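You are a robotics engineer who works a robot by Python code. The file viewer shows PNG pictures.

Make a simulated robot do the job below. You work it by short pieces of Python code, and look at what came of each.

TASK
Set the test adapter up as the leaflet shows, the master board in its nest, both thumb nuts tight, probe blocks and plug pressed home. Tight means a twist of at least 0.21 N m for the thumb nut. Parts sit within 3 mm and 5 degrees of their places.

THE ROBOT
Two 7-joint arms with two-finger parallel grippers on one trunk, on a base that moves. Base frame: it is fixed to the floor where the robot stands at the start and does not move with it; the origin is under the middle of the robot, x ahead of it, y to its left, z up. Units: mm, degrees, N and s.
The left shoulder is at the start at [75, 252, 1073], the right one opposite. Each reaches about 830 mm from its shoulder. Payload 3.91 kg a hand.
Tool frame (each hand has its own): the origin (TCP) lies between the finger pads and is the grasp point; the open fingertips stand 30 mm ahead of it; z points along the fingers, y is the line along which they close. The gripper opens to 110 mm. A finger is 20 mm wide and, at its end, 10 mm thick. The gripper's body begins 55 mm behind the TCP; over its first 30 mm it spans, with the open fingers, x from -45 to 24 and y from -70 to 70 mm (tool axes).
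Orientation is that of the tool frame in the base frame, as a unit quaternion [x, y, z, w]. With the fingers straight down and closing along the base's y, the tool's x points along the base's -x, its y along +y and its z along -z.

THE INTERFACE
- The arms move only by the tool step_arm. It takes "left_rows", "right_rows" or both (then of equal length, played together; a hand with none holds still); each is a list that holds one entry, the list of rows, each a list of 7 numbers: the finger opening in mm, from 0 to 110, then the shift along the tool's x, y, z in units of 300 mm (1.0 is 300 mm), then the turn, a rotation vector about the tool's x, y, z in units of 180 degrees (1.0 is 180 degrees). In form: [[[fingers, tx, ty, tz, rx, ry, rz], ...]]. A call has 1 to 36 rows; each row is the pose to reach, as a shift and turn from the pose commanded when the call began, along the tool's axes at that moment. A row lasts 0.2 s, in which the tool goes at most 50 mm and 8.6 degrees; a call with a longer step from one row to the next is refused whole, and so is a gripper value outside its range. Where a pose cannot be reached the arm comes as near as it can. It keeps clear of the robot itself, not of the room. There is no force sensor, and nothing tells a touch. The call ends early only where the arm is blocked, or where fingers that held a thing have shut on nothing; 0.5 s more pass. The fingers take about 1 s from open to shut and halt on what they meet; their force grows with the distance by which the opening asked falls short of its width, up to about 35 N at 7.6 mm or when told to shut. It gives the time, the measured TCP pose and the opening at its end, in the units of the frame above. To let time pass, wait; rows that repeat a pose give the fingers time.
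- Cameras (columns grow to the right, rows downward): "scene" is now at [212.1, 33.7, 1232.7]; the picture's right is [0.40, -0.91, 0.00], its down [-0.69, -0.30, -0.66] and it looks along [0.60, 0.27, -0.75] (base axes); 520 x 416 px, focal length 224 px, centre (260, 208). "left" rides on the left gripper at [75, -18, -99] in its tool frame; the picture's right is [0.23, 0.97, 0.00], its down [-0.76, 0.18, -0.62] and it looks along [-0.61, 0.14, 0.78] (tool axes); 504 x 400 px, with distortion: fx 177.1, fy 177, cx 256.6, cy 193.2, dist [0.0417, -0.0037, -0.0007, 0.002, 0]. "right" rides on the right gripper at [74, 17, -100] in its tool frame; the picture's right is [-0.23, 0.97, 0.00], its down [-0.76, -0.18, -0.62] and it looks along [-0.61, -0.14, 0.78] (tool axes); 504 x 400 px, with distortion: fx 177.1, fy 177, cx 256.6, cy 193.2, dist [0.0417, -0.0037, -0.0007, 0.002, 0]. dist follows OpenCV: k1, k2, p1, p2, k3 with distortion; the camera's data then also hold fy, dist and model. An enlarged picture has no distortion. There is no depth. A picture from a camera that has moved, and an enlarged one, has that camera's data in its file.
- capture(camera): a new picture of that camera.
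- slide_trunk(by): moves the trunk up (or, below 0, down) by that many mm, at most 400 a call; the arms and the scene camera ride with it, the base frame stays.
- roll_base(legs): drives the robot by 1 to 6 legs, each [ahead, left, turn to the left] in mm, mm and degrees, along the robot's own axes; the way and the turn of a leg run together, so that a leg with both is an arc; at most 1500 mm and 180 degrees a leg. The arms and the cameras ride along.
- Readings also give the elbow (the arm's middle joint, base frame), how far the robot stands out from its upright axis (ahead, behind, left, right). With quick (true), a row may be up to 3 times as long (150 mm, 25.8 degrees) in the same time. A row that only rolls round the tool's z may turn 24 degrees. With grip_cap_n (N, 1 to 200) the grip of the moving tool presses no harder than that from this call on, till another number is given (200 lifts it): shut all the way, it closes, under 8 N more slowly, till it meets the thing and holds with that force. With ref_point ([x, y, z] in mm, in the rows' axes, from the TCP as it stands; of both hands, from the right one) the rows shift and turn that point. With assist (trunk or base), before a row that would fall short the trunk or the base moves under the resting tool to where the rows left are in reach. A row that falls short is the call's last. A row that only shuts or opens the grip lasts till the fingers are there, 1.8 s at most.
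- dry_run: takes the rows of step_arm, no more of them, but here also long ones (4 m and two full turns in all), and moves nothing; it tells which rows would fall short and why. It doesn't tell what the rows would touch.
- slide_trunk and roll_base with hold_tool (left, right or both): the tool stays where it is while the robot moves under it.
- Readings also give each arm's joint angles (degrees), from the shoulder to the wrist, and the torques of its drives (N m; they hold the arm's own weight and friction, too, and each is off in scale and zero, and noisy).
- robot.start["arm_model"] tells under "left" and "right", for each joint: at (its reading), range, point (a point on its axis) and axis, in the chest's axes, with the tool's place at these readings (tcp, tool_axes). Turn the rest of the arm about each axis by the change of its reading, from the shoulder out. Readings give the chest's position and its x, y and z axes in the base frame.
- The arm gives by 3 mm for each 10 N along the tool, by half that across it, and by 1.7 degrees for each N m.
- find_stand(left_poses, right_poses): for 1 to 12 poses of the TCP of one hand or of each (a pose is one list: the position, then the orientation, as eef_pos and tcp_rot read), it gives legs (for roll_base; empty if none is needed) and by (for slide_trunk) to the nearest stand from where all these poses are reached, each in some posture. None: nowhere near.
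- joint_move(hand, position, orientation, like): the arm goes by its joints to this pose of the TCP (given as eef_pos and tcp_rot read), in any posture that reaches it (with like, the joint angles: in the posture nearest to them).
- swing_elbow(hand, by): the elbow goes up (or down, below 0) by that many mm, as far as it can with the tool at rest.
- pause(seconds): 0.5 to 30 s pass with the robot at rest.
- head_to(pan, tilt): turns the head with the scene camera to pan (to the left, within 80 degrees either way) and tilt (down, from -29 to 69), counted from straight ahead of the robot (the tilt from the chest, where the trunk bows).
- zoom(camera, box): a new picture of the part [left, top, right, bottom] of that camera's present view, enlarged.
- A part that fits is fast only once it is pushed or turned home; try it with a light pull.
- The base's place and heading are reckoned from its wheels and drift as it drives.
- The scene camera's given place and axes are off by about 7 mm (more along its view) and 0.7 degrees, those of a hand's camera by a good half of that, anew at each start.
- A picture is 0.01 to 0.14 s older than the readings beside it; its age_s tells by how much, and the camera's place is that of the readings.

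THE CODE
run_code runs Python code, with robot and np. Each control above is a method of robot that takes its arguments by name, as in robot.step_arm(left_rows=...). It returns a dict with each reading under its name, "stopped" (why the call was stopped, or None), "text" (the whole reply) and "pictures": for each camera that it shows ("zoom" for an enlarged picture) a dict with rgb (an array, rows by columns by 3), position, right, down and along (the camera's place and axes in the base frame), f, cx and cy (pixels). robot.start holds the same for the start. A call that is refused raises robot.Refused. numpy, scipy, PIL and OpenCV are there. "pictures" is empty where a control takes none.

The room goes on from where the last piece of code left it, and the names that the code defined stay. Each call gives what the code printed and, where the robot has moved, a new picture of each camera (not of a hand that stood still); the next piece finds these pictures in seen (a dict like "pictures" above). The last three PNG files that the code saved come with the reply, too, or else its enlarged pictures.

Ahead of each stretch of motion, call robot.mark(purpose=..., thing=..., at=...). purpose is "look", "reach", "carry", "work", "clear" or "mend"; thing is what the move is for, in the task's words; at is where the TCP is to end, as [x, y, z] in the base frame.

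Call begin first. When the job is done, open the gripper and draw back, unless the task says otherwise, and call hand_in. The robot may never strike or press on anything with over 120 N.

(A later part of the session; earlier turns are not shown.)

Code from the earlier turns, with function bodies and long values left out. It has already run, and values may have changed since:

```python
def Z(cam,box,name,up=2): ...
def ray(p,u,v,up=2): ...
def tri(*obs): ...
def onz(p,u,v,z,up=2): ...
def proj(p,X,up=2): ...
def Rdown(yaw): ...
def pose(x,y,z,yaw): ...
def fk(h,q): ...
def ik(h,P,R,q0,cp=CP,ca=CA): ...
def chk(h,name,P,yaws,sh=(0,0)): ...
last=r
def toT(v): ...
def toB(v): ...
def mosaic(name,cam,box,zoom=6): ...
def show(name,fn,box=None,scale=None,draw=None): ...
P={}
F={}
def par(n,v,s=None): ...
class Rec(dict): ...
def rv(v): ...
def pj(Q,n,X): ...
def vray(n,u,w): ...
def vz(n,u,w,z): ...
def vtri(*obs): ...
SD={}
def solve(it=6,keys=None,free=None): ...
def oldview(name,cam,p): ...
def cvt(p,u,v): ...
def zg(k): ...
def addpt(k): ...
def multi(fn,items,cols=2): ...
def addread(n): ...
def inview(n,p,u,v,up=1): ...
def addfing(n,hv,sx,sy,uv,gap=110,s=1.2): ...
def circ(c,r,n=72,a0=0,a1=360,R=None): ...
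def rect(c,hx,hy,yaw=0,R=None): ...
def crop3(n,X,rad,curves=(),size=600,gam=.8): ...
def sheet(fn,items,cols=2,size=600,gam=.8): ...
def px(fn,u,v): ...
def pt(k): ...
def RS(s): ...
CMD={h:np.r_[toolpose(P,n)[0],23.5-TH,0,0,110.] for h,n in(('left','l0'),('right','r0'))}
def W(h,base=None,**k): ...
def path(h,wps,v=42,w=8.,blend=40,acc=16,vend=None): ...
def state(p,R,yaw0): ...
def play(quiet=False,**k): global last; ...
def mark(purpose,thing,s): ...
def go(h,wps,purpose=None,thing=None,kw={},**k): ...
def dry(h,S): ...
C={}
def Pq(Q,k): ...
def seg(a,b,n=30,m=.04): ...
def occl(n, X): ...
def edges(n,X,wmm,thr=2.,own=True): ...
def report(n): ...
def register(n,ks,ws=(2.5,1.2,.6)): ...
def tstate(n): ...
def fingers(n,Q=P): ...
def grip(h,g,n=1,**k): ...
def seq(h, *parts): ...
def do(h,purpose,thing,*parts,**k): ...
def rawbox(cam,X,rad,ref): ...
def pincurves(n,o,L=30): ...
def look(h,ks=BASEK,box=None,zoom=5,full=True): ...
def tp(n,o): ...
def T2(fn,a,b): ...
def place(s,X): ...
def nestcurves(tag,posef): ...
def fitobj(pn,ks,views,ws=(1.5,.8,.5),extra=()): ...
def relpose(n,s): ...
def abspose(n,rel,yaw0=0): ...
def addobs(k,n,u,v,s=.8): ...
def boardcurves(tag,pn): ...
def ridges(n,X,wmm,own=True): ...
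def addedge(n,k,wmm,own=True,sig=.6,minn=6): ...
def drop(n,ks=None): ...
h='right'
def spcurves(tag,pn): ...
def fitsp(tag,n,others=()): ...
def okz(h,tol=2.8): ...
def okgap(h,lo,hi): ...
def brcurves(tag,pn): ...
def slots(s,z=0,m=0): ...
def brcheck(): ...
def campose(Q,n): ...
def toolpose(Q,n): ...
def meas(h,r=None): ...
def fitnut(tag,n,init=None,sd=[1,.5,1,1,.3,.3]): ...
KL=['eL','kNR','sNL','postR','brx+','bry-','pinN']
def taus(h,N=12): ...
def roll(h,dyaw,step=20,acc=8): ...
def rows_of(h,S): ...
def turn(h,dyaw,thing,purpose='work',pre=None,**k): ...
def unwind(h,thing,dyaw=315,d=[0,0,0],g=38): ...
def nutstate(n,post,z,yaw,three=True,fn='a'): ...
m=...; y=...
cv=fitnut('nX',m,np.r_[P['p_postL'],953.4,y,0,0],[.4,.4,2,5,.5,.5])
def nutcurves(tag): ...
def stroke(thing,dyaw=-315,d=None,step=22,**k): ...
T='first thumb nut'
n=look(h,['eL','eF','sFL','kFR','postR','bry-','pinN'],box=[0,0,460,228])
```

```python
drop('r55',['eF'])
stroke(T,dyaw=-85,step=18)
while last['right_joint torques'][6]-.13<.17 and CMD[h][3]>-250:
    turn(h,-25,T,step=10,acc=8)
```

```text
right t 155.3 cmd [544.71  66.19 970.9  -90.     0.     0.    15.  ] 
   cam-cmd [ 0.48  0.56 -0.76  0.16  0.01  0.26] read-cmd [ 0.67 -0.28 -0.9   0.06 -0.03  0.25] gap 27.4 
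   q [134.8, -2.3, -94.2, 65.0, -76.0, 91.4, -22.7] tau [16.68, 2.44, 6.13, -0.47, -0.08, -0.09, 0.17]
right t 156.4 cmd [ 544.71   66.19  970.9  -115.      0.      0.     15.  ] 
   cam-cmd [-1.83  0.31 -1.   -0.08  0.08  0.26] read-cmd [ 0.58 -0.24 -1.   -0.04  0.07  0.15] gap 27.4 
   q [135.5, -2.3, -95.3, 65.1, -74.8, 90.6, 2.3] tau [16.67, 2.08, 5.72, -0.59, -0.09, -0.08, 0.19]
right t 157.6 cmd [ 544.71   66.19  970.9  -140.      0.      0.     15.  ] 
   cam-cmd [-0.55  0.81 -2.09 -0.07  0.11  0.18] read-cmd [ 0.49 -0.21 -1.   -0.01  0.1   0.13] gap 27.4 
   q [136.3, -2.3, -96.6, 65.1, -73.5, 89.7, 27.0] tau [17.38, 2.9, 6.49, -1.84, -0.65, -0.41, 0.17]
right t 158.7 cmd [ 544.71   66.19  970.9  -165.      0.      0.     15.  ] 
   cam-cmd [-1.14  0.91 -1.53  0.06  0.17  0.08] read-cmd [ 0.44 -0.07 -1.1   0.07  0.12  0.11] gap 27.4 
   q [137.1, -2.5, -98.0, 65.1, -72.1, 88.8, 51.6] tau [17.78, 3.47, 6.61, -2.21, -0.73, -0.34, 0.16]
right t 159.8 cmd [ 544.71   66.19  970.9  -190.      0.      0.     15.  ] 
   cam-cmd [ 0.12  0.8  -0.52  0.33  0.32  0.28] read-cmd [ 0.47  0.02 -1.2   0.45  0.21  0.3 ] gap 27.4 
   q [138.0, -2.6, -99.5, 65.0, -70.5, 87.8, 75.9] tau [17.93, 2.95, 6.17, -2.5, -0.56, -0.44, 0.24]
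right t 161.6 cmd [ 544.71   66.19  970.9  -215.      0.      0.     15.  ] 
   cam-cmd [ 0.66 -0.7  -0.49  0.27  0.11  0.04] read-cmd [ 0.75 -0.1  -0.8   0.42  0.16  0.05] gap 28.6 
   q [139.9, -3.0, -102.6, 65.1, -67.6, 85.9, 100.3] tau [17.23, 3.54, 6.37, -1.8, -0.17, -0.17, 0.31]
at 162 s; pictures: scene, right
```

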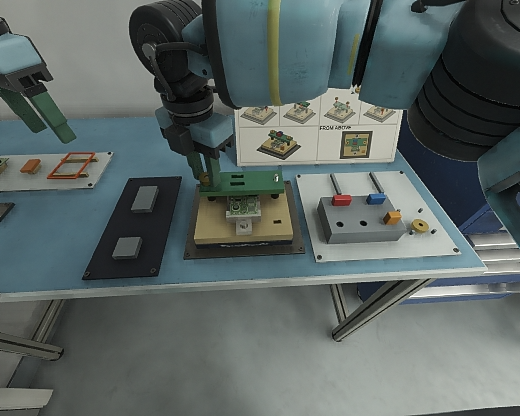

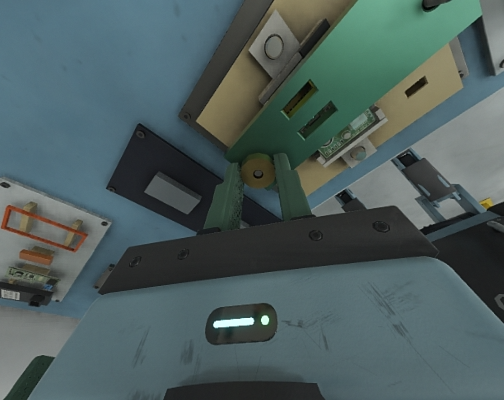

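```python
n=look(h,['eF','sFL','sFR','kFR','kFL','pinF','pinN','eR'],box=[0,0,504,228])
for y0 in(-7.5,0,7.5,14):
    cv=fitnut('nX',n,np.r_[P['p_postL'],949.8,CMD[h][3]+y0,0,0],[.3,.3,1,8,.3,.3])
sheet('a',[(n,pt('postL')+[0,0,2],26,cv)],1,600,.7)
```

```text
r58 noise [-0.52  0.72 -0.38  0.05  0.06  0.09] eF:37/0.0 sFL:24/0.2 kFR:24/0.2 kFL:24/0.2 pinF:36/0.0 pinN:36/0.2 eR:19/0.0
r58 true [ 544.73   66.21  970.13 -214.64    0.16    0.1 ] true-cmd [ 0.02  0.01 -0.77  0.36  0.16  0.1 ]
nX [ 544.49   66.33  949.69 -213.     -0.12   -0.22] [0.06 0.07 0.16 0.47 0.19 0.18] in hand [-0.2   0.06 20.44] 1.6415479446283712
nX [ 544.46   66.35  949.62 -213.15   -0.13   -0.23] [0.06 0.07 0.16 0.47 0.2  0.18] in hand [-0.24  0.06 20.51] 1.4898505598602583
nX [ 544.48   66.34  949.66 -213.1    -0.13   -0.23] [0.06 0.07 0.16 0.47 0.2  0.18] in hand [-0.22  0.06 20.47] 1.5422008430142
nX [ 544.74   66.06  950.24 -211.87   -0.     -0.11] [0.07 0.08 0.17 0.47 0.2  0.18] in hand [ 0.15  0.14 19.89] 2.763894990631684
at 162 s; pictures: a.png
```

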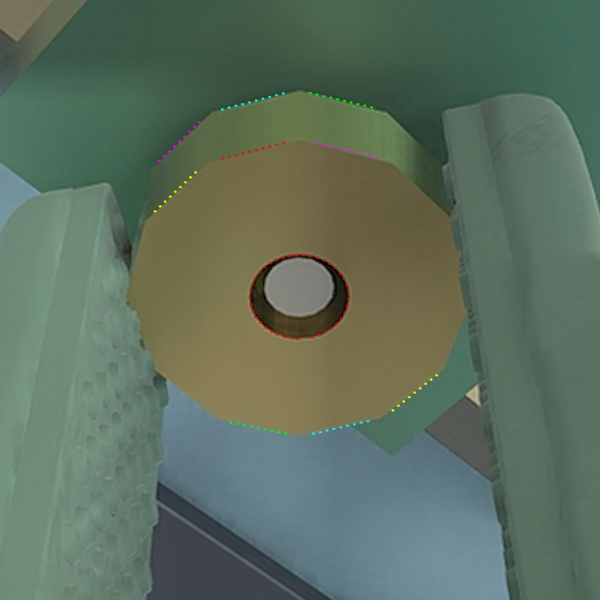

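```python
def inhand(post,y0,ks=['eF','sFL','sFR','kFR','kFL','pinF','pinN','eR'],box=[0,0,504,228]):
    n=look(h,ks,box=box);best=None
    for y in y0:
        par('nX',np.r_[P['p_'+post],949.8,CMD[h][3]+y,0,0],[.3,.3,1,8,.3,.3]);k2=nutcurves('nX');fitobj('nX',k2,[n],ws=(1.2,.7,.4,.4))
        e=np.mean([np.abs(F['e',n,k](P)).mean() for k in k2 if ('e',n,k) in F]);drop(None,k2)
        if best is None or e<best[0]: best=(e,P['nX'].copy())
    P['nX'][:]=best[1];print('nut',best[1],'err',round(best[0],2),'in hand yaw',round(best[1][3]-tstate(n)[3],1))
    sheet('a',[(n,pt(post)+[0,0,2],26,[C[k](P) for k in k2])],1,500,.7)
S=np.vstack([[W(h,g=0)]*2,roll(h,-12,step=4,acc=4)]);S[:,6]=0
mark('work',T,S[-1]);play(right=S,grip_cap_n=200)
inhand('postL',(-7,3,13))
```

```text
right t 163.4 cmd [ 544.71   66.19  970.9  -227.      0.      0.      0.  ] 
   cam-cmd [ 0.74  0.35 -1.    0.42  0.04 -0.  ] read-cmd [ 0.8  -0.23 -0.6   0.36  0.09 -0.07] gap 29.2 
   q [140.5, -3.1, -103.6, 65.3, -66.7, 85.3, 112.1] tau [17.1, 3.41, 6.3, -1.26, 0.31, 0.11, 0.53]
r59 noise [-0.66 -0.58  0.42  0.04 -0.02  0.03] eF:37/0.1 sFL:24/0.2 kFR:24/0.2 kFL:24/0.2 pinF:36/0.2 pinN:36/0.1 eR:12/0.0
r59 true [ 544.86   66.01  970.35 -226.56    0.08   -0.01] true-cmd [ 0.15 -0.19 -0.55  0.44  0.08 -0.01]
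nut [ 544.57   66.3   949.71 -246.72   -0.19   -0.12] err 0.17 in hand yaw -20.2
at 163 s; pictures: scene, right, a.png
```

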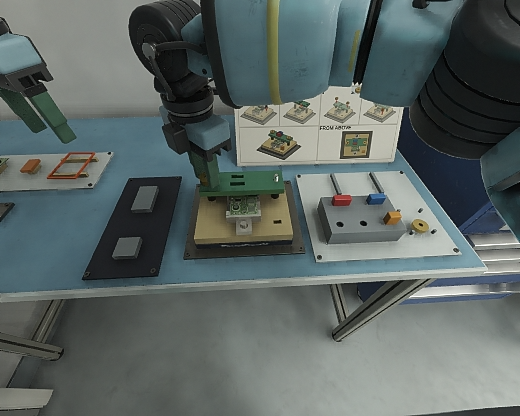

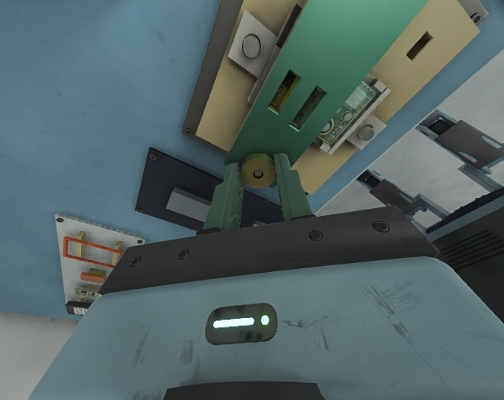

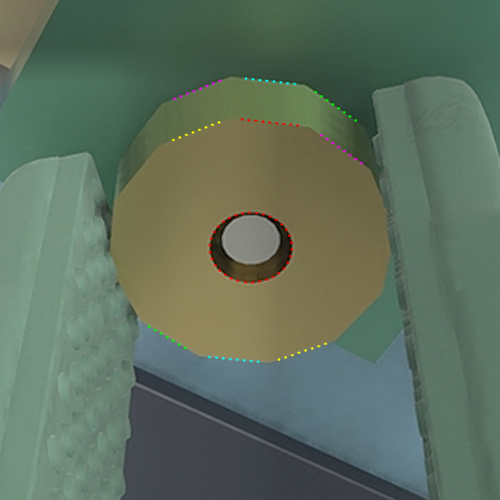

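```python
do(h,'clear',T,44)
T='second thumb nut';X=pt('nut1')
do(h,'reach',T,([dict(z=1025),dict(p=[500,-200,1025],yaw=-140),dict(p=[X[0],X[1],1000],yaw=-89.4,g=46),dict(z=912)],dict(blend=20,acc=10)))
n=look(h,['tNR','tFR','nut1'],box=[0,0,504,228]);print(pt('nut1'))
sheet('a',[(n,X,45,[C['nut1'](P)]+fingers(n))],1,500,.7)
```

```text
right t 164.5 cmd [ 544.71   66.19  970.9  -227.      0.      0.     44.  ] 
   cam-cmd [-0.94  1.55 -0.39 -0.06  0.09 -0.09] read-cmd [-0.98  0.42  0.6  -0.    0.    0.  ] gap 43.8 
   q [140.6, -3.1, -103.6, 65.5, -66.7, 85.2, 112.7] tau [15.63, 3.6, 5.41, -1.2, -0.22, -0.12, 0.19]
right t 169.8 cmd [ 466.86 -353.71  912.    -89.4     0.      0.     46.  ] 
   cam-cmd [-0.07  1.67 -1.34  0.07 -0.02  0.24] read-cmd [ 0.2   1.74 -0.6   0.06 -0.03  0.25] gap 46.6 
   q [130.4, 68.2, -95.6, 112.7, -85.9, 91.3, -45.8] tau [9.96, -1.49, 7.05, 0.94, -0.15, -0.05, 0.11]
r60 noise [ 0.3  -1.09  0.22 -0.12 -0.02 -0.02] tFR:24/0.4 nut1:36/0.1
r60 true [ 467.08 -353.17  911.19  -89.37   -0.09    0.25] true-cmd [ 0.22  0.54 -0.81  0.03 -0.09  0.25]
[ 466.82 -353.61  869.78]
at 170 s; pictures: scene, right, a.png
```

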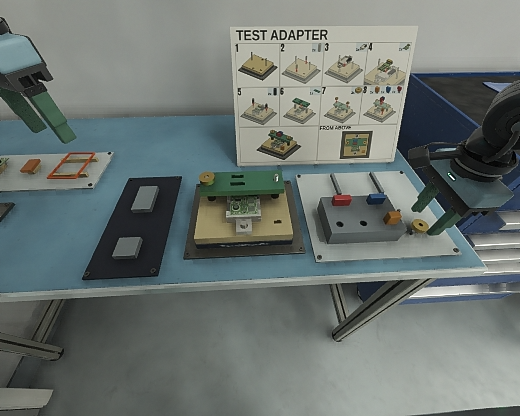

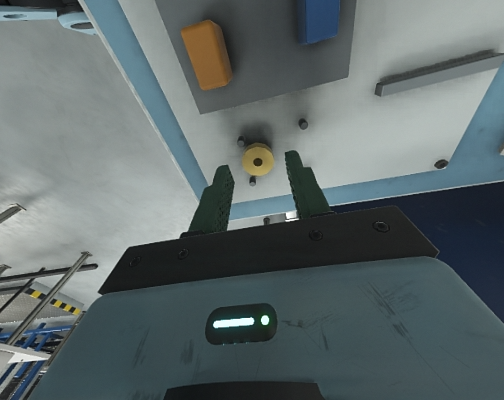

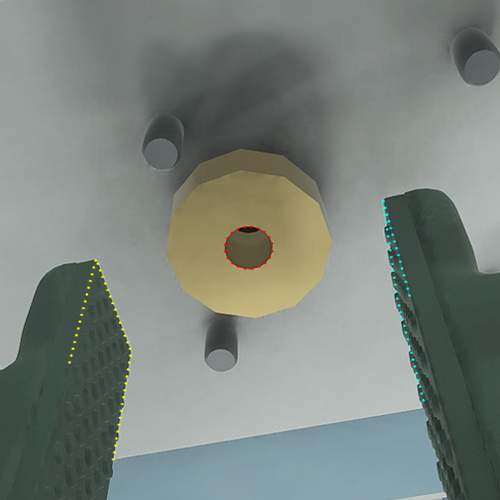

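```python
e=pt('nut1')-tstate(n)[:3]
do(h,'reach',T,([dict(d=[e[0]*.7,e[1]*.7],z=890.4,g=42)],dict(acc=6)));okz(h)
do(h,'reach',T,15);okgap(h,26,31)
Y=pt('postR')
do(h,'carry',T,([dict(z=975),dict(p=[490,-270,1015],yaw=-50),dict(p=[Y[0]+.2,Y[1]-.5,1015],yaw=40),dict(z=986)],dict(blend=20,acc=10)))
KR=['eN','sNR','sNL','pinN','brx+','bry+','nnsa-','nnsb-','kFR','eL']
n=look(h,KR,box=[0,0,504,228])
def bestnut(n,p,sd):
    best=None
    for y in(-7.5,0,7.5,15):
        par('nX',np.r_[p,CMD[h][3]+y,0,0],sd);k2=nutcurves('nX');fitobj('nX',k2,[n],ws=(1.2,.7,.4,.4))
        e=np.mean([np.abs(F['e',n,k](P)).mean() for k in k2 if ('e',n,k) in F]);drop(None,k2)
        if best is None or e<best[0]: best=(e,P['nX'].copy())
    P['nX'][:]=best[1];print('nut',best[1],'err',round(best[0],2),'in hand',relpose(n,best[1])[0],round(best[1][3]-tstate(n)[3],1));return [C[k](P) for k in k2]
cv=bestnut(n,tp(n,[0,0,20.2]),[1,.5,1,5,.3,.3]);print(place(P['nX'],[0,0,-14])-pt('postR'))
sheet('a',[(n,pt('postR')+[0,0,10],30,cv+[C['postR'](P)])],1,600,.7)
```

```text
right t 171.0 cmd [ 466.68 -354.02  890.4   -89.4     0.      0.     42.  ] 
   cam-cmd [-1.16  0.86 -0.3   0.1  -0.1   0.3 ] read-cmd [-0.41 -0.33 -0.6   0.06 -0.19  0.29] gap 41.7 
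   q [127.9, 68.5, -96.4, 113.1, -88.0, 88.8, -45.8] tau [9.14, -0.83, 7.06, 1.3, -0.17, -0.09, 0.18]
right t 171.8 cmd [ 466.68 -354.02  890.4   -89.4     0.      0.     15.  ] 
   cam-cmd [-1.27  0.91 -0.2   0.11 -0.1   0.31] read-cmd [-0.47 -0.19 -0.5   0.06 -0.19  0.29] gap 28.5 
   q [127.9, 68.5, -96.4, 113.1, -88.0, 88.8, -45.8] tau [9.57, -1.01, 7.07, 1.06, -0.07, -0.04, 0.12]
right t 176.7 cmd [544.39 -66.17 986.    40.     0.     0.    15.  ] 
   cam-cmd [-0.71  1.44 -1.13 -0.    0.13 -0.01] read-cmd [-1.17  0.05 -1.4  -0.07  0.21  0.15] gap 28.5 
   q [131.1, 19.9, -86.2, 85.3, -81.4, 97.6, -153.2] tau [16.13, 1.3, 7.29, 0.78, -0.13, -0.07, 0.17]
r61 noise [-0.54 -1.58  0.52  0.04  0.04 -0.1 ] eN:60/0.0 sNL:24/0.2 pinN:36/0.2 brx+:7/0.1 nnsa-:12/0.1 nnsb-:12/0.2 eL:43/0.2
r61 true [543.15 -66.27 985.26  39.91   0.16   0.05] true-cmd [-1.23 -0.1  -0.74 -0.09  0.16  0.05]
nut [542.94 -66.33 965.42  47.73   0.07   0.37] err 0.28 in hand [ 0.23  0.03 19.84] 7.8
[-1.33 -0.65  3.37]
at 177 s; pictures: scene, right, a.png
```

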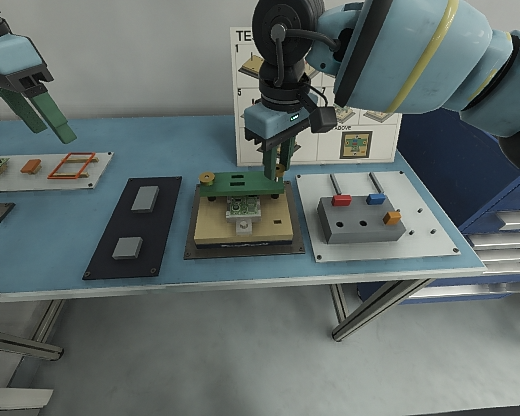

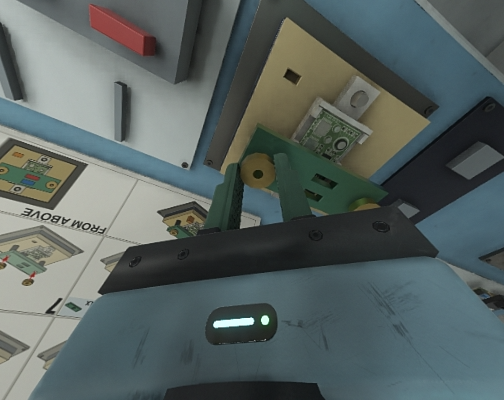

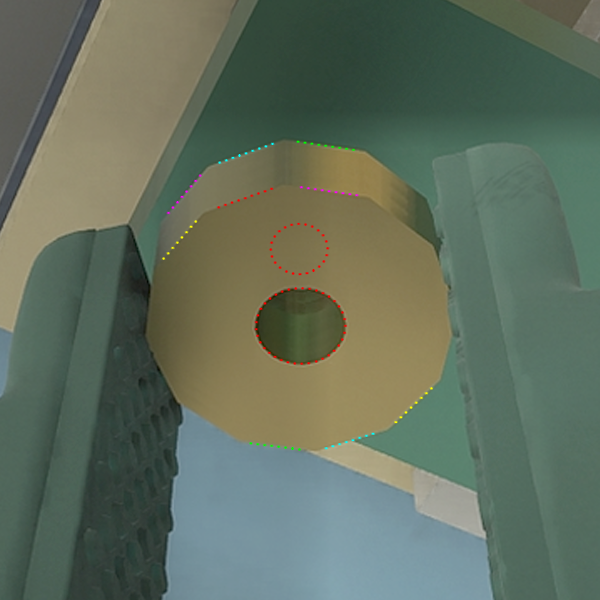

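```python
relA=relpose(n,P['nX'])
do(h,'carry',T,([dict(d=[1.15,.55,-1]),dict(d=[0,0,-12])],dict(acc=1.5,v=2.2,blend=.5)))
n=look(h,KR,box=[40,0,504,228])
cv=bestnut(n,abspose(n,relA)[:3],[.5,.5,.5,5,.3,.3]);print(P['nX'][:3]-pt('postR'))
sheet('a',[(n,pt('postR')+[0,0,8],26,cv+[C['postR'](P)])],1,500,.7)
```

```text
right t 178.4 cmd [545.54 -65.62 973.    40.     0.     0.    15.  ] 
   cam-cmd [-0.68  0.03  1.89 -0.11  0.17 -0.08] read-cmd [-1.22  0.55  1.9  -0.07  0.23  0.03] gap 28.5 
   q [130.1, 19.8, -86.6, 85.4, -82.4, 96.7, -153.2] tau [13.36, 0.92, 5.88, 0.99, -0.17, -0.22, 0.12]
r62 noise [-0.37  0.16 -0.19 -0.05  0.01 -0.03] eN:60/0.1 sNL:24/0.4 pinN:35/0.2 brx+:15/0.0 nnsa-:12/0.1 nnsb-:12/0.0 eL:32/0.0
r62 true [544.49 -65.55 974.64  39.87   0.13  -0.06] true-cmd [-1.04  0.07  1.64 -0.13  0.13 -0.06]
nut [544.21 -65.69 954.65  48.36  -0.18   0.06] err 0.27 in hand [ 0.35  0.05 19.99] 8.5
[ 0.03 -0.03  6.6 ]
at 178 s; pictures: scene, right, a.png
```

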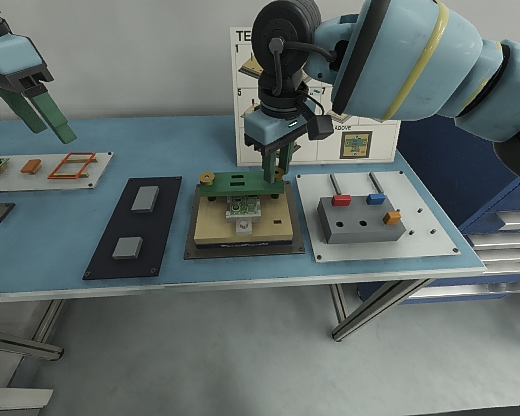

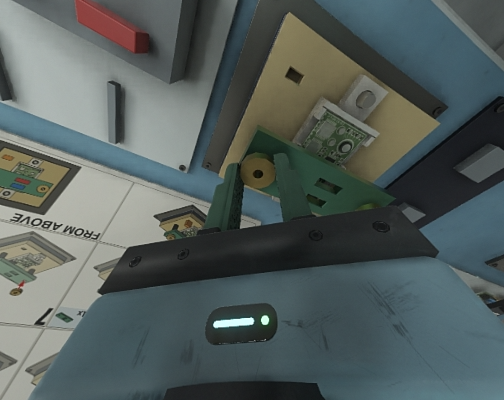

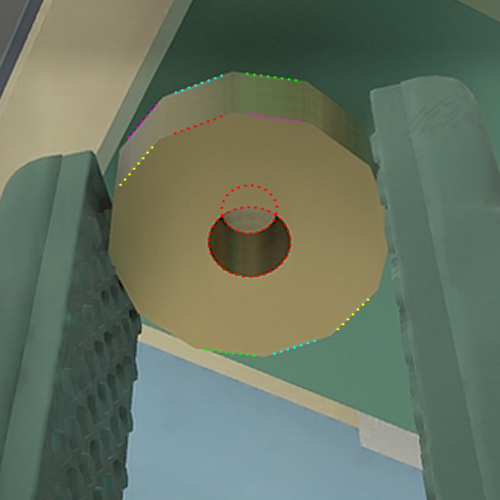

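```python
turn(h,-315,T,pre=[-.6,-.1,-.5],step=20,acc=6)
print(last['right_finger_gap'])
back=315 if last['right_finger_gap']<27.8 else 300
unwind(h,T,dyaw=back)
n=look(h,KR,box=[40,0,504,228])
cv=bestnut(n,pt('postR')+[0,0,5.5],[.3,.3,1,5,.3,.3]);print(P['nX'][:3]-pt('postR'))
sheet('a',[(n,pt('postR')+[0,0,8],26,cv+[C['postR'](P)])],1,500,.7)
```

```text
right t 182.8 cmd [ 544.94  -65.72  972.5  -275.      0.      0.     15.  ] 
   cam-cmd [-0.75 -0.76  0.85 -0.19  0.05 -0.23] read-cmd [-0.64  0.11  0.5  -0.12  0.02 -0.26] gap 27.0 
   q [145.2, 18.1, -108.3, 85.7, -66.8, 81.9, 158.0] tau [14.31, 0.71, 4.95, -0.53, -0.02, 0.03, 0.18]
27.0
right t 186.7 cmd [544.94 -65.72 972.5   40.     0.     0.    38.  ] 
   cam-cmd [-0.83  0.33 -0.27  0.28  0.13  0.03] read-cmd [-0.29  0.4  -0.1   0.34  0.1   0.13] gap 37.9 
   q [130.4, 19.9, -86.9, 85.6, -82.2, 96.6, -153.5] tau [15.6, 1.01, 7.38, 0.28, 0.01, -0.03, 0.2]
r63 noise [ 0.05 -0.42  0.22 -0.04 -0.03  0.01] eN:60/0.1 sNL:24/0.4 pinN:36/0.0 brx+:21/0.1 nnsa-:12/0.1 nnsb-:12/0.0 eL:32/0.0
r63 true [544.27 -65.83 972.42  40.29   0.08   0.04] true-cmd [-0.67 -0.11 -0.08  0.29  0.08  0.04]
nut [544.27 -65.66 953.58  47.39  -0.18   0.03] err 0.19 in hand [-0.11  0.1  18.84] 7.1
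[ 0.09 -0.    5.53]
at 187 s; pictures: scene, right, a.png
```

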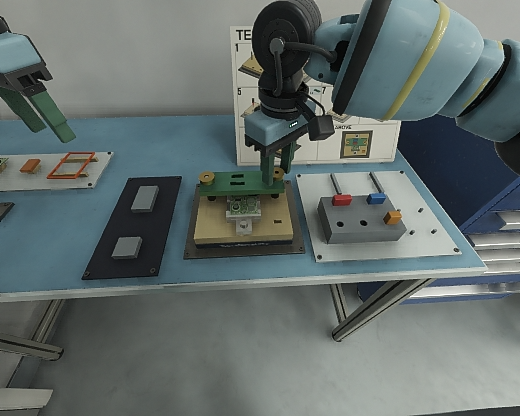

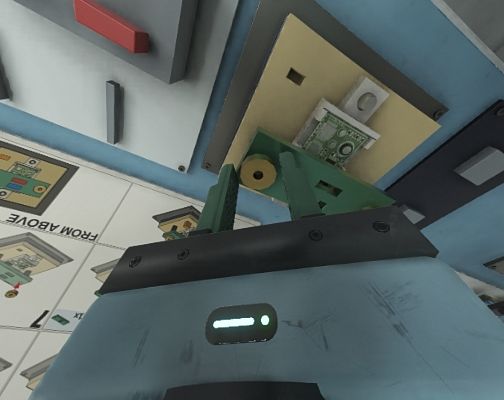

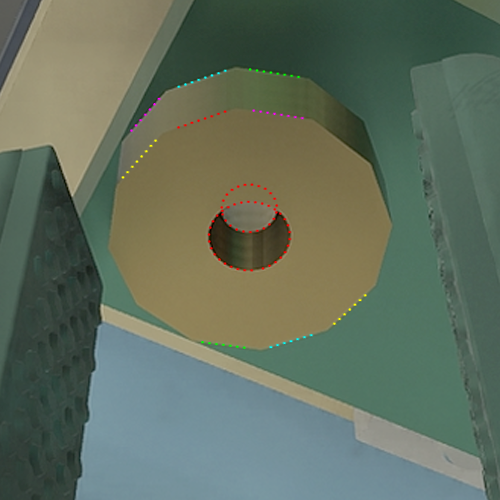

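```python
for i,d in enumerate(([-.15,0,-1.2],None,[0,0,-.4])):
    stroke(T,d=d);assert abs(last['right_joint torques'][6]-.13)<.2
    unwind(h,T,dyaw=315 if i<2 else 270)
n=look(h,['eL','sNR','pinN','tFL','bry+','nnsa-','nnsb-'],box=[40,0,504,228])
cv=bestnut(n,pt('postR')+[0,0,2.3],[.3,.3,1,5,.3,.3]);print(P['nX'][:3]-pt('postR'))
sheet('a',[(n,pt('postR')+[0,0,4],26,cv+[C['postR'](P)])],1,500,.7)
```

```text
right t 191.1 cmd [ 544.79  -65.72  971.3  -275.      0.      0.     15.  ] 
   cam-cmd [-0.56  0.04 -0.86 -0.11  0.02  0.21] read-cmd [-1.4   0.5  -0.7  -0.28 -0.12  0.2 ] gap 26.9 
   q [144.8, 18.0, -108.2, 85.5, -66.9, 81.9, 157.9] tau [16.04, 1.79, 6.44, -1.91, -0.5, -0.36, 0.19]
right t 195.0 cmd [544.79 -65.72 971.3   40.     0.     0.    38.  ] 
   cam-cmd [ 0.96 -1.39  0.57  0.16 -0.   -0.06] read-cmd [ 0.54  0.98 -0.2   0.24  0.1   0.13] gap 37.9 
   q [129.5, 19.8, -86.2, 85.4, -83.0, 96.9, -153.5] tau [15.74, 0.75, 7.29, 0.36, -0.08, 0.01, 0.16]
right t 199.2 cmd [ 544.79  -65.72  971.3  -275.      0.      0.     15.  ] 
   cam-cmd [-0.82  0.7  -1.65 -0.1   0.13  0.03] read-cmd [-0.25  1.42 -1.2  -0.12  0.29  0.18] gap 26.8 
   q [144.0, 18.3, -107.0, 85.7, -67.8, 82.5, 158.2] tau [17.14, 2.57, 6.69, -1.45, -0.29, 0.29, 0.18]
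right t 203.0 cmd [544.79 -65.72 971.3   40.     0.     0.    38.  ] 
   cam-cmd [ 0.23  0.64 -0.84  0.33  0.09 -0.35] read-cmd [ 0.56  0.53  0.8   0.24  0.03 -0.23] gap 38.0 
   q [129.5, 19.9, -86.2, 85.7, -83.2, 96.8, -153.4] tau [15.5, 0.94, 7.0, 0.9, -0.17, 0.03, 0.14]
right t 207.3 cmd [ 544.79  -65.72  970.9  -275.      0.      0.     15.  ] 
   cam-cmd [-1.04  0.06 -2.97 -0.16  0.15 -0.09] read-cmd [-0.94 -0.45 -1.9  -0.12  0.1   0.06] gap 26.9 
   q [144.1, 18.4, -107.2, 85.9, -67.9, 82.2, 158.3] tau [17.32, 2.14, 6.88, -1.61, -0.26, 0.34, 0.17]
right t 211.3 cmd [544.79 -65.72 970.9   -5.     0.     0.    38.  ] 
   cam-cmd [ 0.69  1.43 -1.63  0.08 -0.    0.02] read-cmd [-0.05  1.12 -1.8   0.09  0.11 -0.03] gap 38.1 
   q [130.3, 19.9, -87.8, 85.6, -82.1, 95.8, -108.4] tau [15.6, 0.38, 7.27, 0.67, -0.15, -0.02, 0.16]
r64 noise [-0.41 -0.21 -0.25 -0.21  0.33  0.21] eL:29/0.6 sNR:24/0.6 pinN:27/2.4 bry+:15/0.7 nnsb-:11/3.1
r64 true [544.35 -65.48 969.19  -4.94  -0.04   0.13] true-cmd [-0.43  0.24 -1.71  0.06 -0.04  0.13]
nut [544.32 -65.45 950.02   1.79  -0.04   0.23] err 0.18 in hand [-0.01  0.05 19.16] 6.7
[0.13 0.19 1.97]
at 211 s; pictures: scene, right, a.png
```

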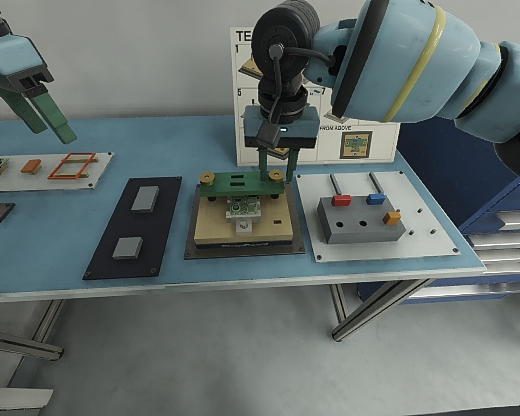

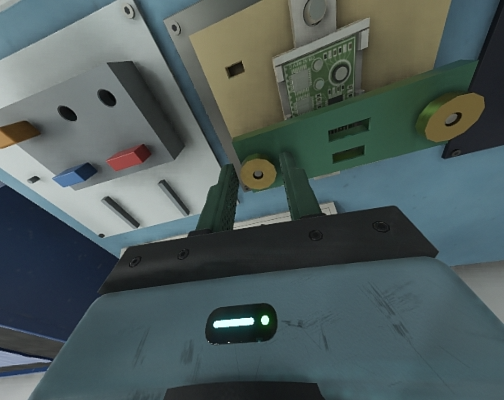

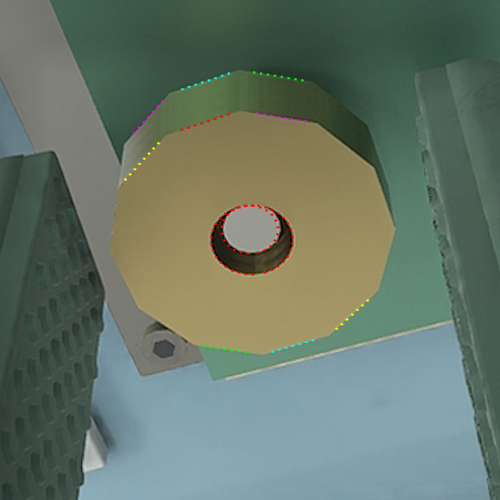

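```python
drop('r64');solve(2)
stroke(T,dyaw=-180,step=20)
while last['right_joint torques'][6]<.48 and CMD[h][3]>-262 and last['right_finger_gap']<29:
    turn(h,-14,T,step=7,acc=6)
inhand('postR',(-7,3,13),ks=['eF','sFR','tFL','pinF','sNR','sFL'])
```

```text
right t 214.3 cmd [ 544.79  -65.72  970.9  -185.      0.      0.     15.  ] 
   cam-cmd [-0.16  1.52 -2.17  0.03  0.14  0.06] read-cmd [-0.46  1.19 -3.   -0.04  0.11 -0.03] gap 27.0 
   q [138.6, 19.5, -99.3, 85.8, -73.8, 87.7, 70.1] tau [17.59, 1.18, 7.66, -1.69, -0.66, -0.4, 0.18]
right t 215.2 cmd [ 544.79  -65.72  970.9  -199.      0.      0.     15.  ] 
   cam-cmd [-1.69  0.22 -1.91  0.03  0.12  0.01] read-cmd [-0.42  1.28 -3.    0.03 -0.15 -0.07] gap 27.0 
   q [139.2, 19.4, -100.2, 85.8, -73.1, 87.2, 83.9] tau [17.54, 1.38, 7.46, -1.92, -0.59, -0.26, 0.24]
right t 216.6 cmd [ 544.79  -65.72  970.9  -213.      0.      0.     15.  ] 
   cam-cmd [-0.78  1.05 -1.81  0.07 -0.03  0.14] read-cmd [-0.29  1.33 -3.1   0.03 -0.05  0.16] gap 26.6 
   q [139.8, 19.2, -101.1, 85.7, -72.4, 86.7, 97.6] tau [18.32, 0.27, 9.09, -1.39, -0.15, -0.5, 0.3]
right t 217.7 cmd [ 544.79  -65.72  970.9  -227.      0.      0.     15.  ] 
   cam-cmd [ 0.13  0.48 -1.86  0.77 -0.13  0.15] read-cmd [-0.34  1.46 -2.9   0.72 -0.25  0.04] gap 27.4 
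   q [140.5, 19.0, -102.0, 85.7, -71.8, 86.1, 110.8] tau [19.77, 0.41, 9.45, -2.03, -0.21, -0.62, 0.65]
r65 noise [-0.6  -0.26 -0.3   0.01  0.    0.01] eF:60/0.1 sFR:24/0.2 pinF:36/0.3 sNR:24/0.2 sFL:24/0.2
r65 true [ 544.25  -65.41  968.77 -226.23   -0.16    0.13] true-cmd [-0.53  0.32 -2.13  0.77 -0.16  0.13]
nut [ 544.34  -65.8   949.89 -247.02   -0.12   -0.01] err 0.2 in hand yaw -20.8
at 218 s; pictures: scene, right, a.png
```

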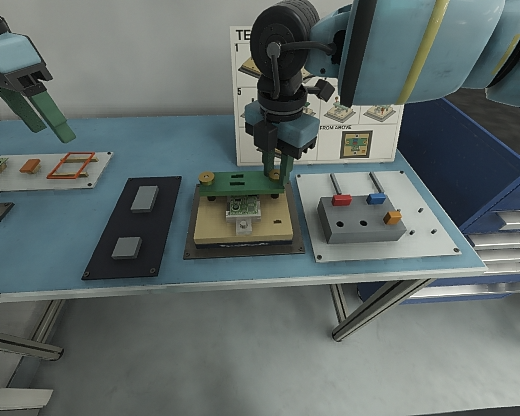

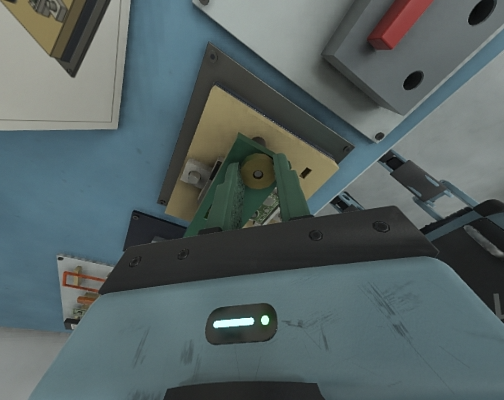

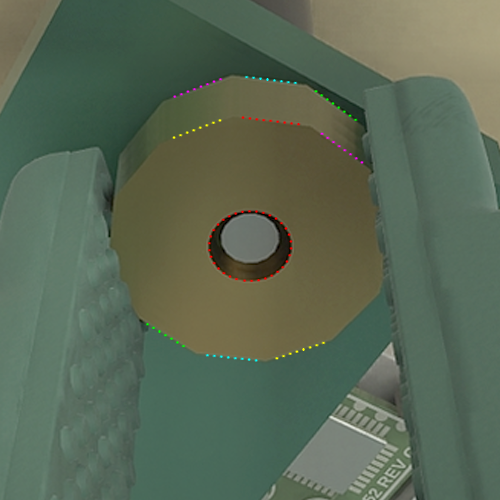

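```python
do(h,'clear',T,46)
T='first thumb nut';Y=pt('postL')
do(h,'reach',T,([dict(z=1008),dict(p=[Y[0]+.2,Y[1]-.3,1008],yaw=-164.3),dict(z=988)],dict(blend=15,acc=10)))
do(h,'reach',T,([dict(z=970.6)],dict(acc=6)));okz(h)
stroke(T,dyaw=-4,step=2)
while last['right_joint torques'][6]<.62 and CMD[h][3]>-180 and last['right_finger_gap']<28.3:
    turn(h,-2.5,T,step=2,acc=2)
inhand('postL',(-7,3,13),ks=['eF','eL','sFL','sFR','kFR','pinF'])
```

```text
right t 219.0 cmd [ 544.79  -65.72  970.9  -227.      0.      0.     46.  ] 
   cam-cmd [-0.53  2.27 -1.6  -0.01 -0.04 -0.04] read-cmd [-0.5   0.33 -0.5  -0.    0.    0.  ] gap 46.0 
   q [140.6, 19.0, -102.0, 85.6, -71.7, 86.1, 111.5] tau [15.36, 1.35, 6.63, -0.53, -0.18, -0.1, 0.19]
right t 222.1 cmd [ 544.72   66.11  988.   -164.3     0.      0.     46.  ] 
   cam-cmd [-0.74  1.25 -0.3   0.11 -0.08  0.09] read-cmd [-0.18 -0.39 -0.8   0.1  -0.11  0.12] gap 46.0 
   q [137.3, -2.7, -95.1, 63.8, -73.4, 92.0, 50.7] tau [15.36, 2.44, 5.66, -0.76, -0.24, -0.11, 0.12]
right t 223.3 cmd [ 544.72   66.11  970.6  -164.3     0.      0.     46.  ] 
   cam-cmd [-1.77  0.37 -0.46  0.06 -0.08  0.2 ] read-cmd [ 0.22 -0.23 -1.1   0.1  -0.11  0.12] gap 46.0 
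   q [135.9, -2.4, -95.9, 65.1, -74.3, 90.4, 51.4] tau [15.85, 2.83, 5.89, -0.19, -0.19, -0.12, 0.16]
right t 224.6 cmd [ 544.72   66.11  970.6  -168.3     0.      0.     15.  ] 
   cam-cmd [-2.07  0.7  -0.72  1.18 -0.02  0.15] read-cmd [-0.01 -0.25 -1.2   1.2  -0.23  0.02] gap 26.9 
   q [136.0, -2.4, -96.0, 65.2, -74.2, 90.3, 54.3] tau [16.61, 2.87, 5.68, -0.4, 0.05, -0.13, 0.71]
r66 noise [ 1.26 -0.19 -0.08 -0.08 -0.01  0.11] eF:60/0.0 eL:30/0.2 sFL:24/0.2 sFR:24/0.3 kFR:24/0.2 pinF:36/0.1
r66 true [ 543.91   66.35  969.73 -167.02   -0.11    0.12] true-cmd [-0.81  0.23 -0.87  1.28 -0.11  0.12]
nut [ 544.64   66.39  949.82 -188.24   -0.08   -0.18] err 0.27 in hand yaw -21.2
at 225 s; pictures: scene, right, a.png
```

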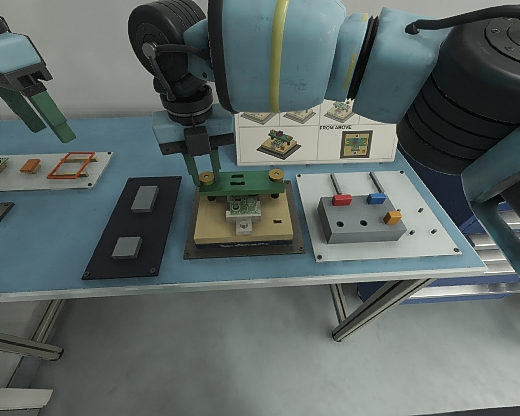

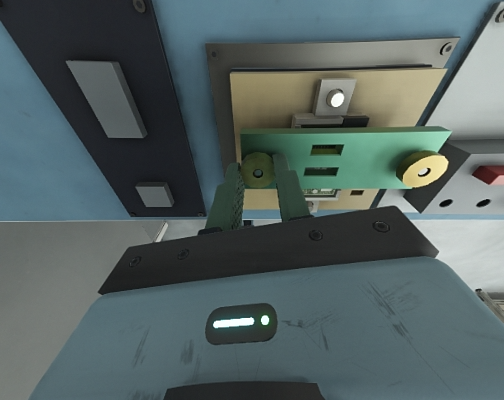

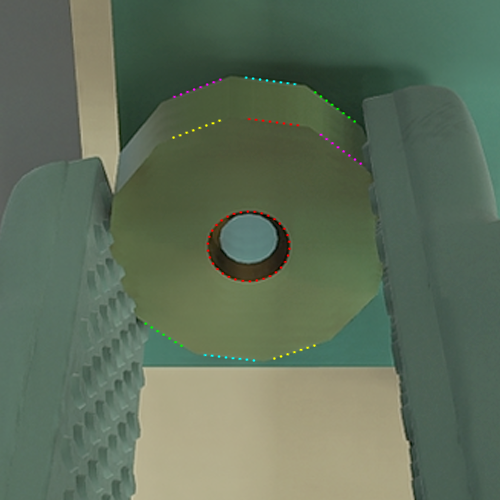

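```python
def boxcurves(tag,gn,n):
    # silhouette edges of a rounded box; pose = centre of its top; g = hx,hy,height,radius
    g=P[gn];s=P[tag];Rm=rv([s[4],s[5],0])@rv([0,0,s[3]]);c=Rm.T@(campose(P,n)[0]-s[:3])+[0,0,g[2]/2];hh=np.array([g[0],g[1],g[2]/2]);ks=[]
    for ax in range(3):
        i,j=[a for a in range(3) if a!=ax]
        for si in(1,-1):
            for sj in(1,-1):
                if (si*c[i]>hh[i])!=(sj*c[j]>hh[j]):
                    e=np.eye(3)[ax];m=np.zeros(3);m[i]=si;m[j]=sj;nr=np.cross(e,m*hh-c);nr/=np.linalg.norm(nr);nr*=np.sign(nr@m)
                    def f(Q,e=e,m=m,nr=nr):
                        g=Q[gn];k=np.array([g[0],g[1],g[2]/2])-g[3];o=m*k+nr*g[3]-[0,0,g[2]/2]
                        return place(Q[tag],seg(o-e*k,o+e*k,12,.08))
                    k='%s_%s_%d%d%d'%(tag,n,ax,si,sj);C[k]=f;ks.append(k)
    return ks
def fitbox(tag,gn,views,ws=(2,1,.5),dims=True,own=True):
    for w in ws:
        for k in list(F):
            if k[0]=='e' and k[2].startswith(tag+'_'): F.pop(k)
        K={m:boxcurves(tag,gn,m) for m in views}
        for m in views:
            for k in K[m]: addedge(m,k,w,sig=.6*max(1,w/.5),own=own)
        fk_=[k for k in F if k[0]=='e' and k[2].startswith(tag+'_')]
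        solve(5,fk_,lambda m:m==tag or(dims and m==gn))
    print(tag,P[tag],SD[tag],P[gn],'res',round(np.median(np.abs(np.concatenate([F[k](P) for k in fk_]))),2))
    for k in fk_: F.pop(k)
    return {m:[C[k](P) for k in K[m]] for m in views}
it=[]
for tag,p,g,vs in(('red',[513,-187,913.7],[7,17,20,1],['r8','r26','r29','r31','s41']),('blue',[513,-262,913.7],[7,15,20,1],['r8','r26','r29','r42','s41']),('plug',[461,-269.5,919.7],[7,10,26,1.5],['r8','r1','r42','r60','s41'])):
    par(tag,p+[0,0,0],[4,4,2,2,.05,.05]);par('g_'+tag,g,[1.5,2,2,.5]);K=fitbox(tag,'g_'+tag,vs,ws=(4,2.5,1.2,.6,.4))
    it+=[(m,P[tag][:3]-[0,0,10],28,K[m]) for m in (vs[0],vs[3],vs[4])]
sheet('a',it,3,400)
par('sk',np.r_[P['p_sock'],P['z_tan'],-.1,0,0],[1,1,.05,.1,.01,.01]);par('g_sk',[4,8],[.5,.5]);SK=[]
for i in range(4):
    C['sk%d'%i]=lambda Q,i=i:place(Q['sk'],seg(*rect([0,0,0],*Q['g_sk'])[i:i+2],14,.1));SK.append('sk%d'%i)
sheet('b',[(m,P['sk'][:3],14,[C[k](P) for k in SK]) for m in('r2','r30','r34')],3,450,.7)
```

```text
red [ 510.91 -186.55  914.56   -0.18    0.      0.01] [0.02 0.09 0.08 0.11 0.05 0.05] [ 6.54 15.6  21.59  2.51] res 0.55
blue [ 510.75 -264.62  913.75   -0.11   -0.01   -0.03] [0.01 0.01 0.04 0.05 0.05 0.04] [ 6.48 15.03 20.02  1.21] res 0.4
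plug [ 460.69 -272.58  917.68   -0.24   -0.     -0.01] [0.02 0.02 0.05 0.1  0.05 0.05] [ 6.97 12.19 23.83  1.75] res 1.09
at 225 s; pictures: a.png, b.png
```

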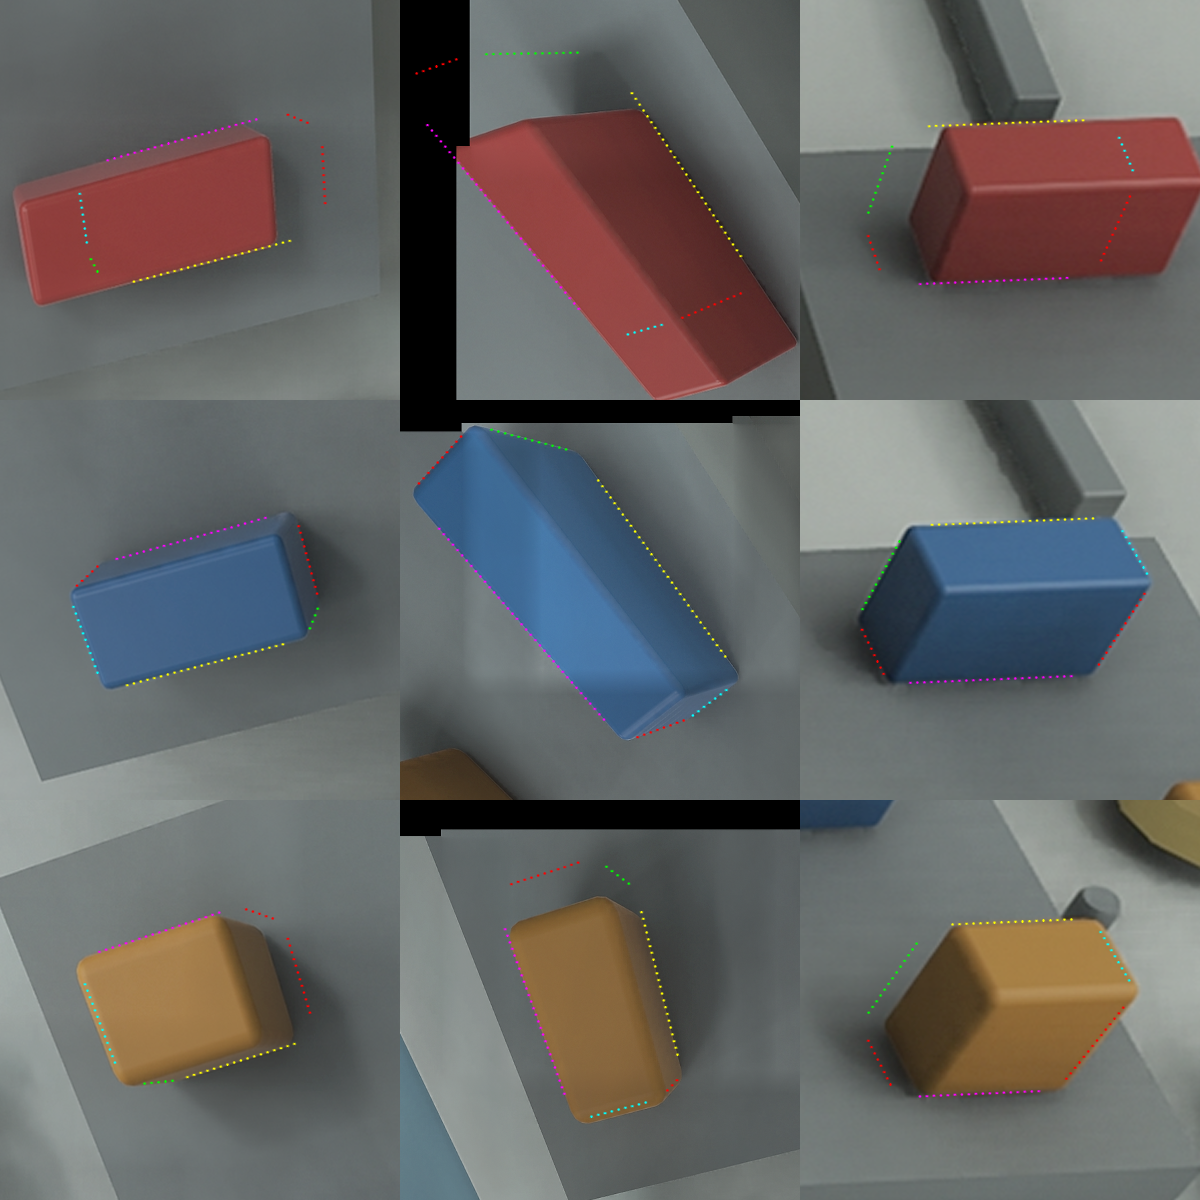

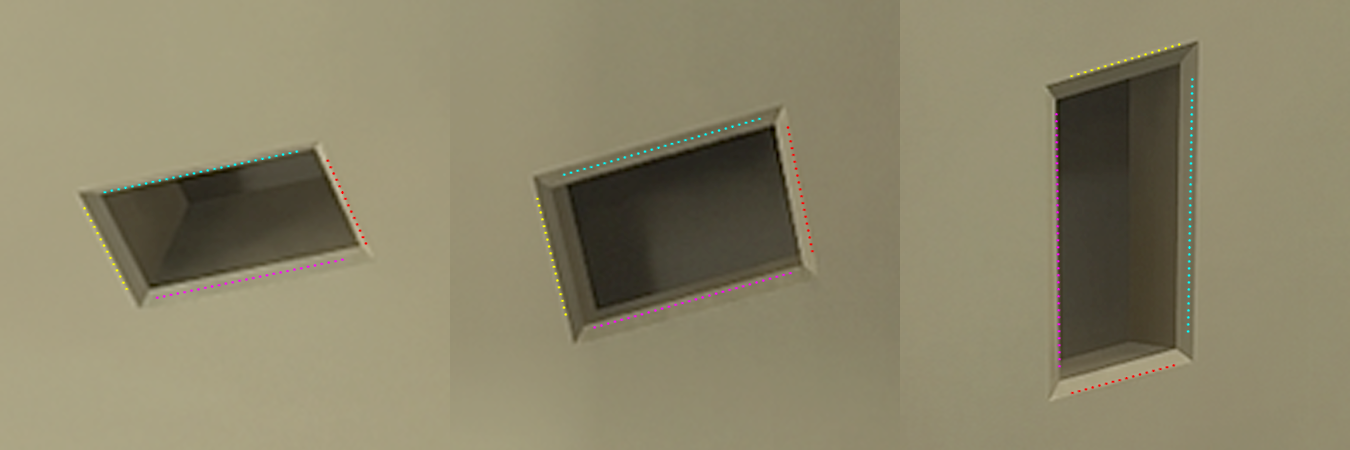

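```python
cs=[vtri(px('b',*a),px('b',*b),px('b',*c)) for a,b,c in(((79,191),(533,177),(1198,41)),((320,142),(784,105),(1194,362)),((375,258),(819,275),(1049,401)),((140,308),(573,344),(1045,87)))]
print(cs);SKC=np.mean([c[0] for c in cs],0);print(SKC)
print('floor',vtri(px('b',187,211),px('b',1056,100)), [vz(*px('b',1130,341),P['z_tan'][0]-d)-SKC for d in(10,12,14)],[vz(*px('b',187,211),P['z_tan'][0]-d)-SKC for d in(10,12,14)],vz(*px('b',1177,348),P['z_tan'][0]-.8)-SKC)
par('sk',np.r_[SKC[:2],P['z_tan'],-.1,0,0],[.2,.2,.05,.1,.01,.01]);par('g_sk',[4.5,8],[.1,.1])
it=[]
for tag,p,g,vs in(('red',[510.9,-194.6,913.7],[6.5,17,20,1.2],['r8','r26','r29','r31','s41']),('plug',[460.7,-274.5,917.7],[7,10,24,1.8],['r8','r1','r42','r60','s41'])):
    par(tag,p+[0,0,0],[4,4,2,2,.05,.05]);par('g_'+tag,g,[1.5,2,2,.5]);K=fitbox(tag,'g_'+tag,vs,ws=(1.2,.6,.4))
    it+=[(m,P[tag][:3]-[0,0,10],28,K[m]) for m in (vs[0],vs[3],vs[4])]
sheet('a',it,3,400)
Z('scene',[352,90,406,130],'c')
```

```text
[(array([471.67, -71.53, 889.56]), [0.02, 0.04, 0.03]), (array([471.68, -55.54, 889.87]), [0.02, 0.05, 0.03]), (array([480.57, -55.55, 889.46]), [0.08, 0.04, 0.07]), (array([480.58, -71.55, 889.57]), [0.02, 0.1, 0.08])]
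[476.13 -63.54 889.62]
floor (array([478.3 , -69.95, 881.93]), [0.61, 0.61]) [array([-3.39,  7.06, -9.85]), array([ -3.97,   7.28, -11.85]), array([ -4.55,   7.49, -13.85])] [array([ 3.62, -6.95, -9.85]), array([  4.67,  -7.94, -11.85]), array([  5.73,  -8.94, -13.85])] [-3.67  7.14 -0.65]
red [ 510.86 -194.67  913.91   -0.04    0.02   -0.02] [0.01 0.01 0.04 0.05 0.04 0.04] [ 6.51 17.   20.27  1.38] res 0.43
plug [ 460.69 -274.53  917.77   -0.     -0.01   -0.01] [0.01 0.01 0.03 0.09 0.04 0.04] [ 7.01 11.02 24.1   2.1 ] res 0.4
at 225 s; pictures: a.png, c.png
```

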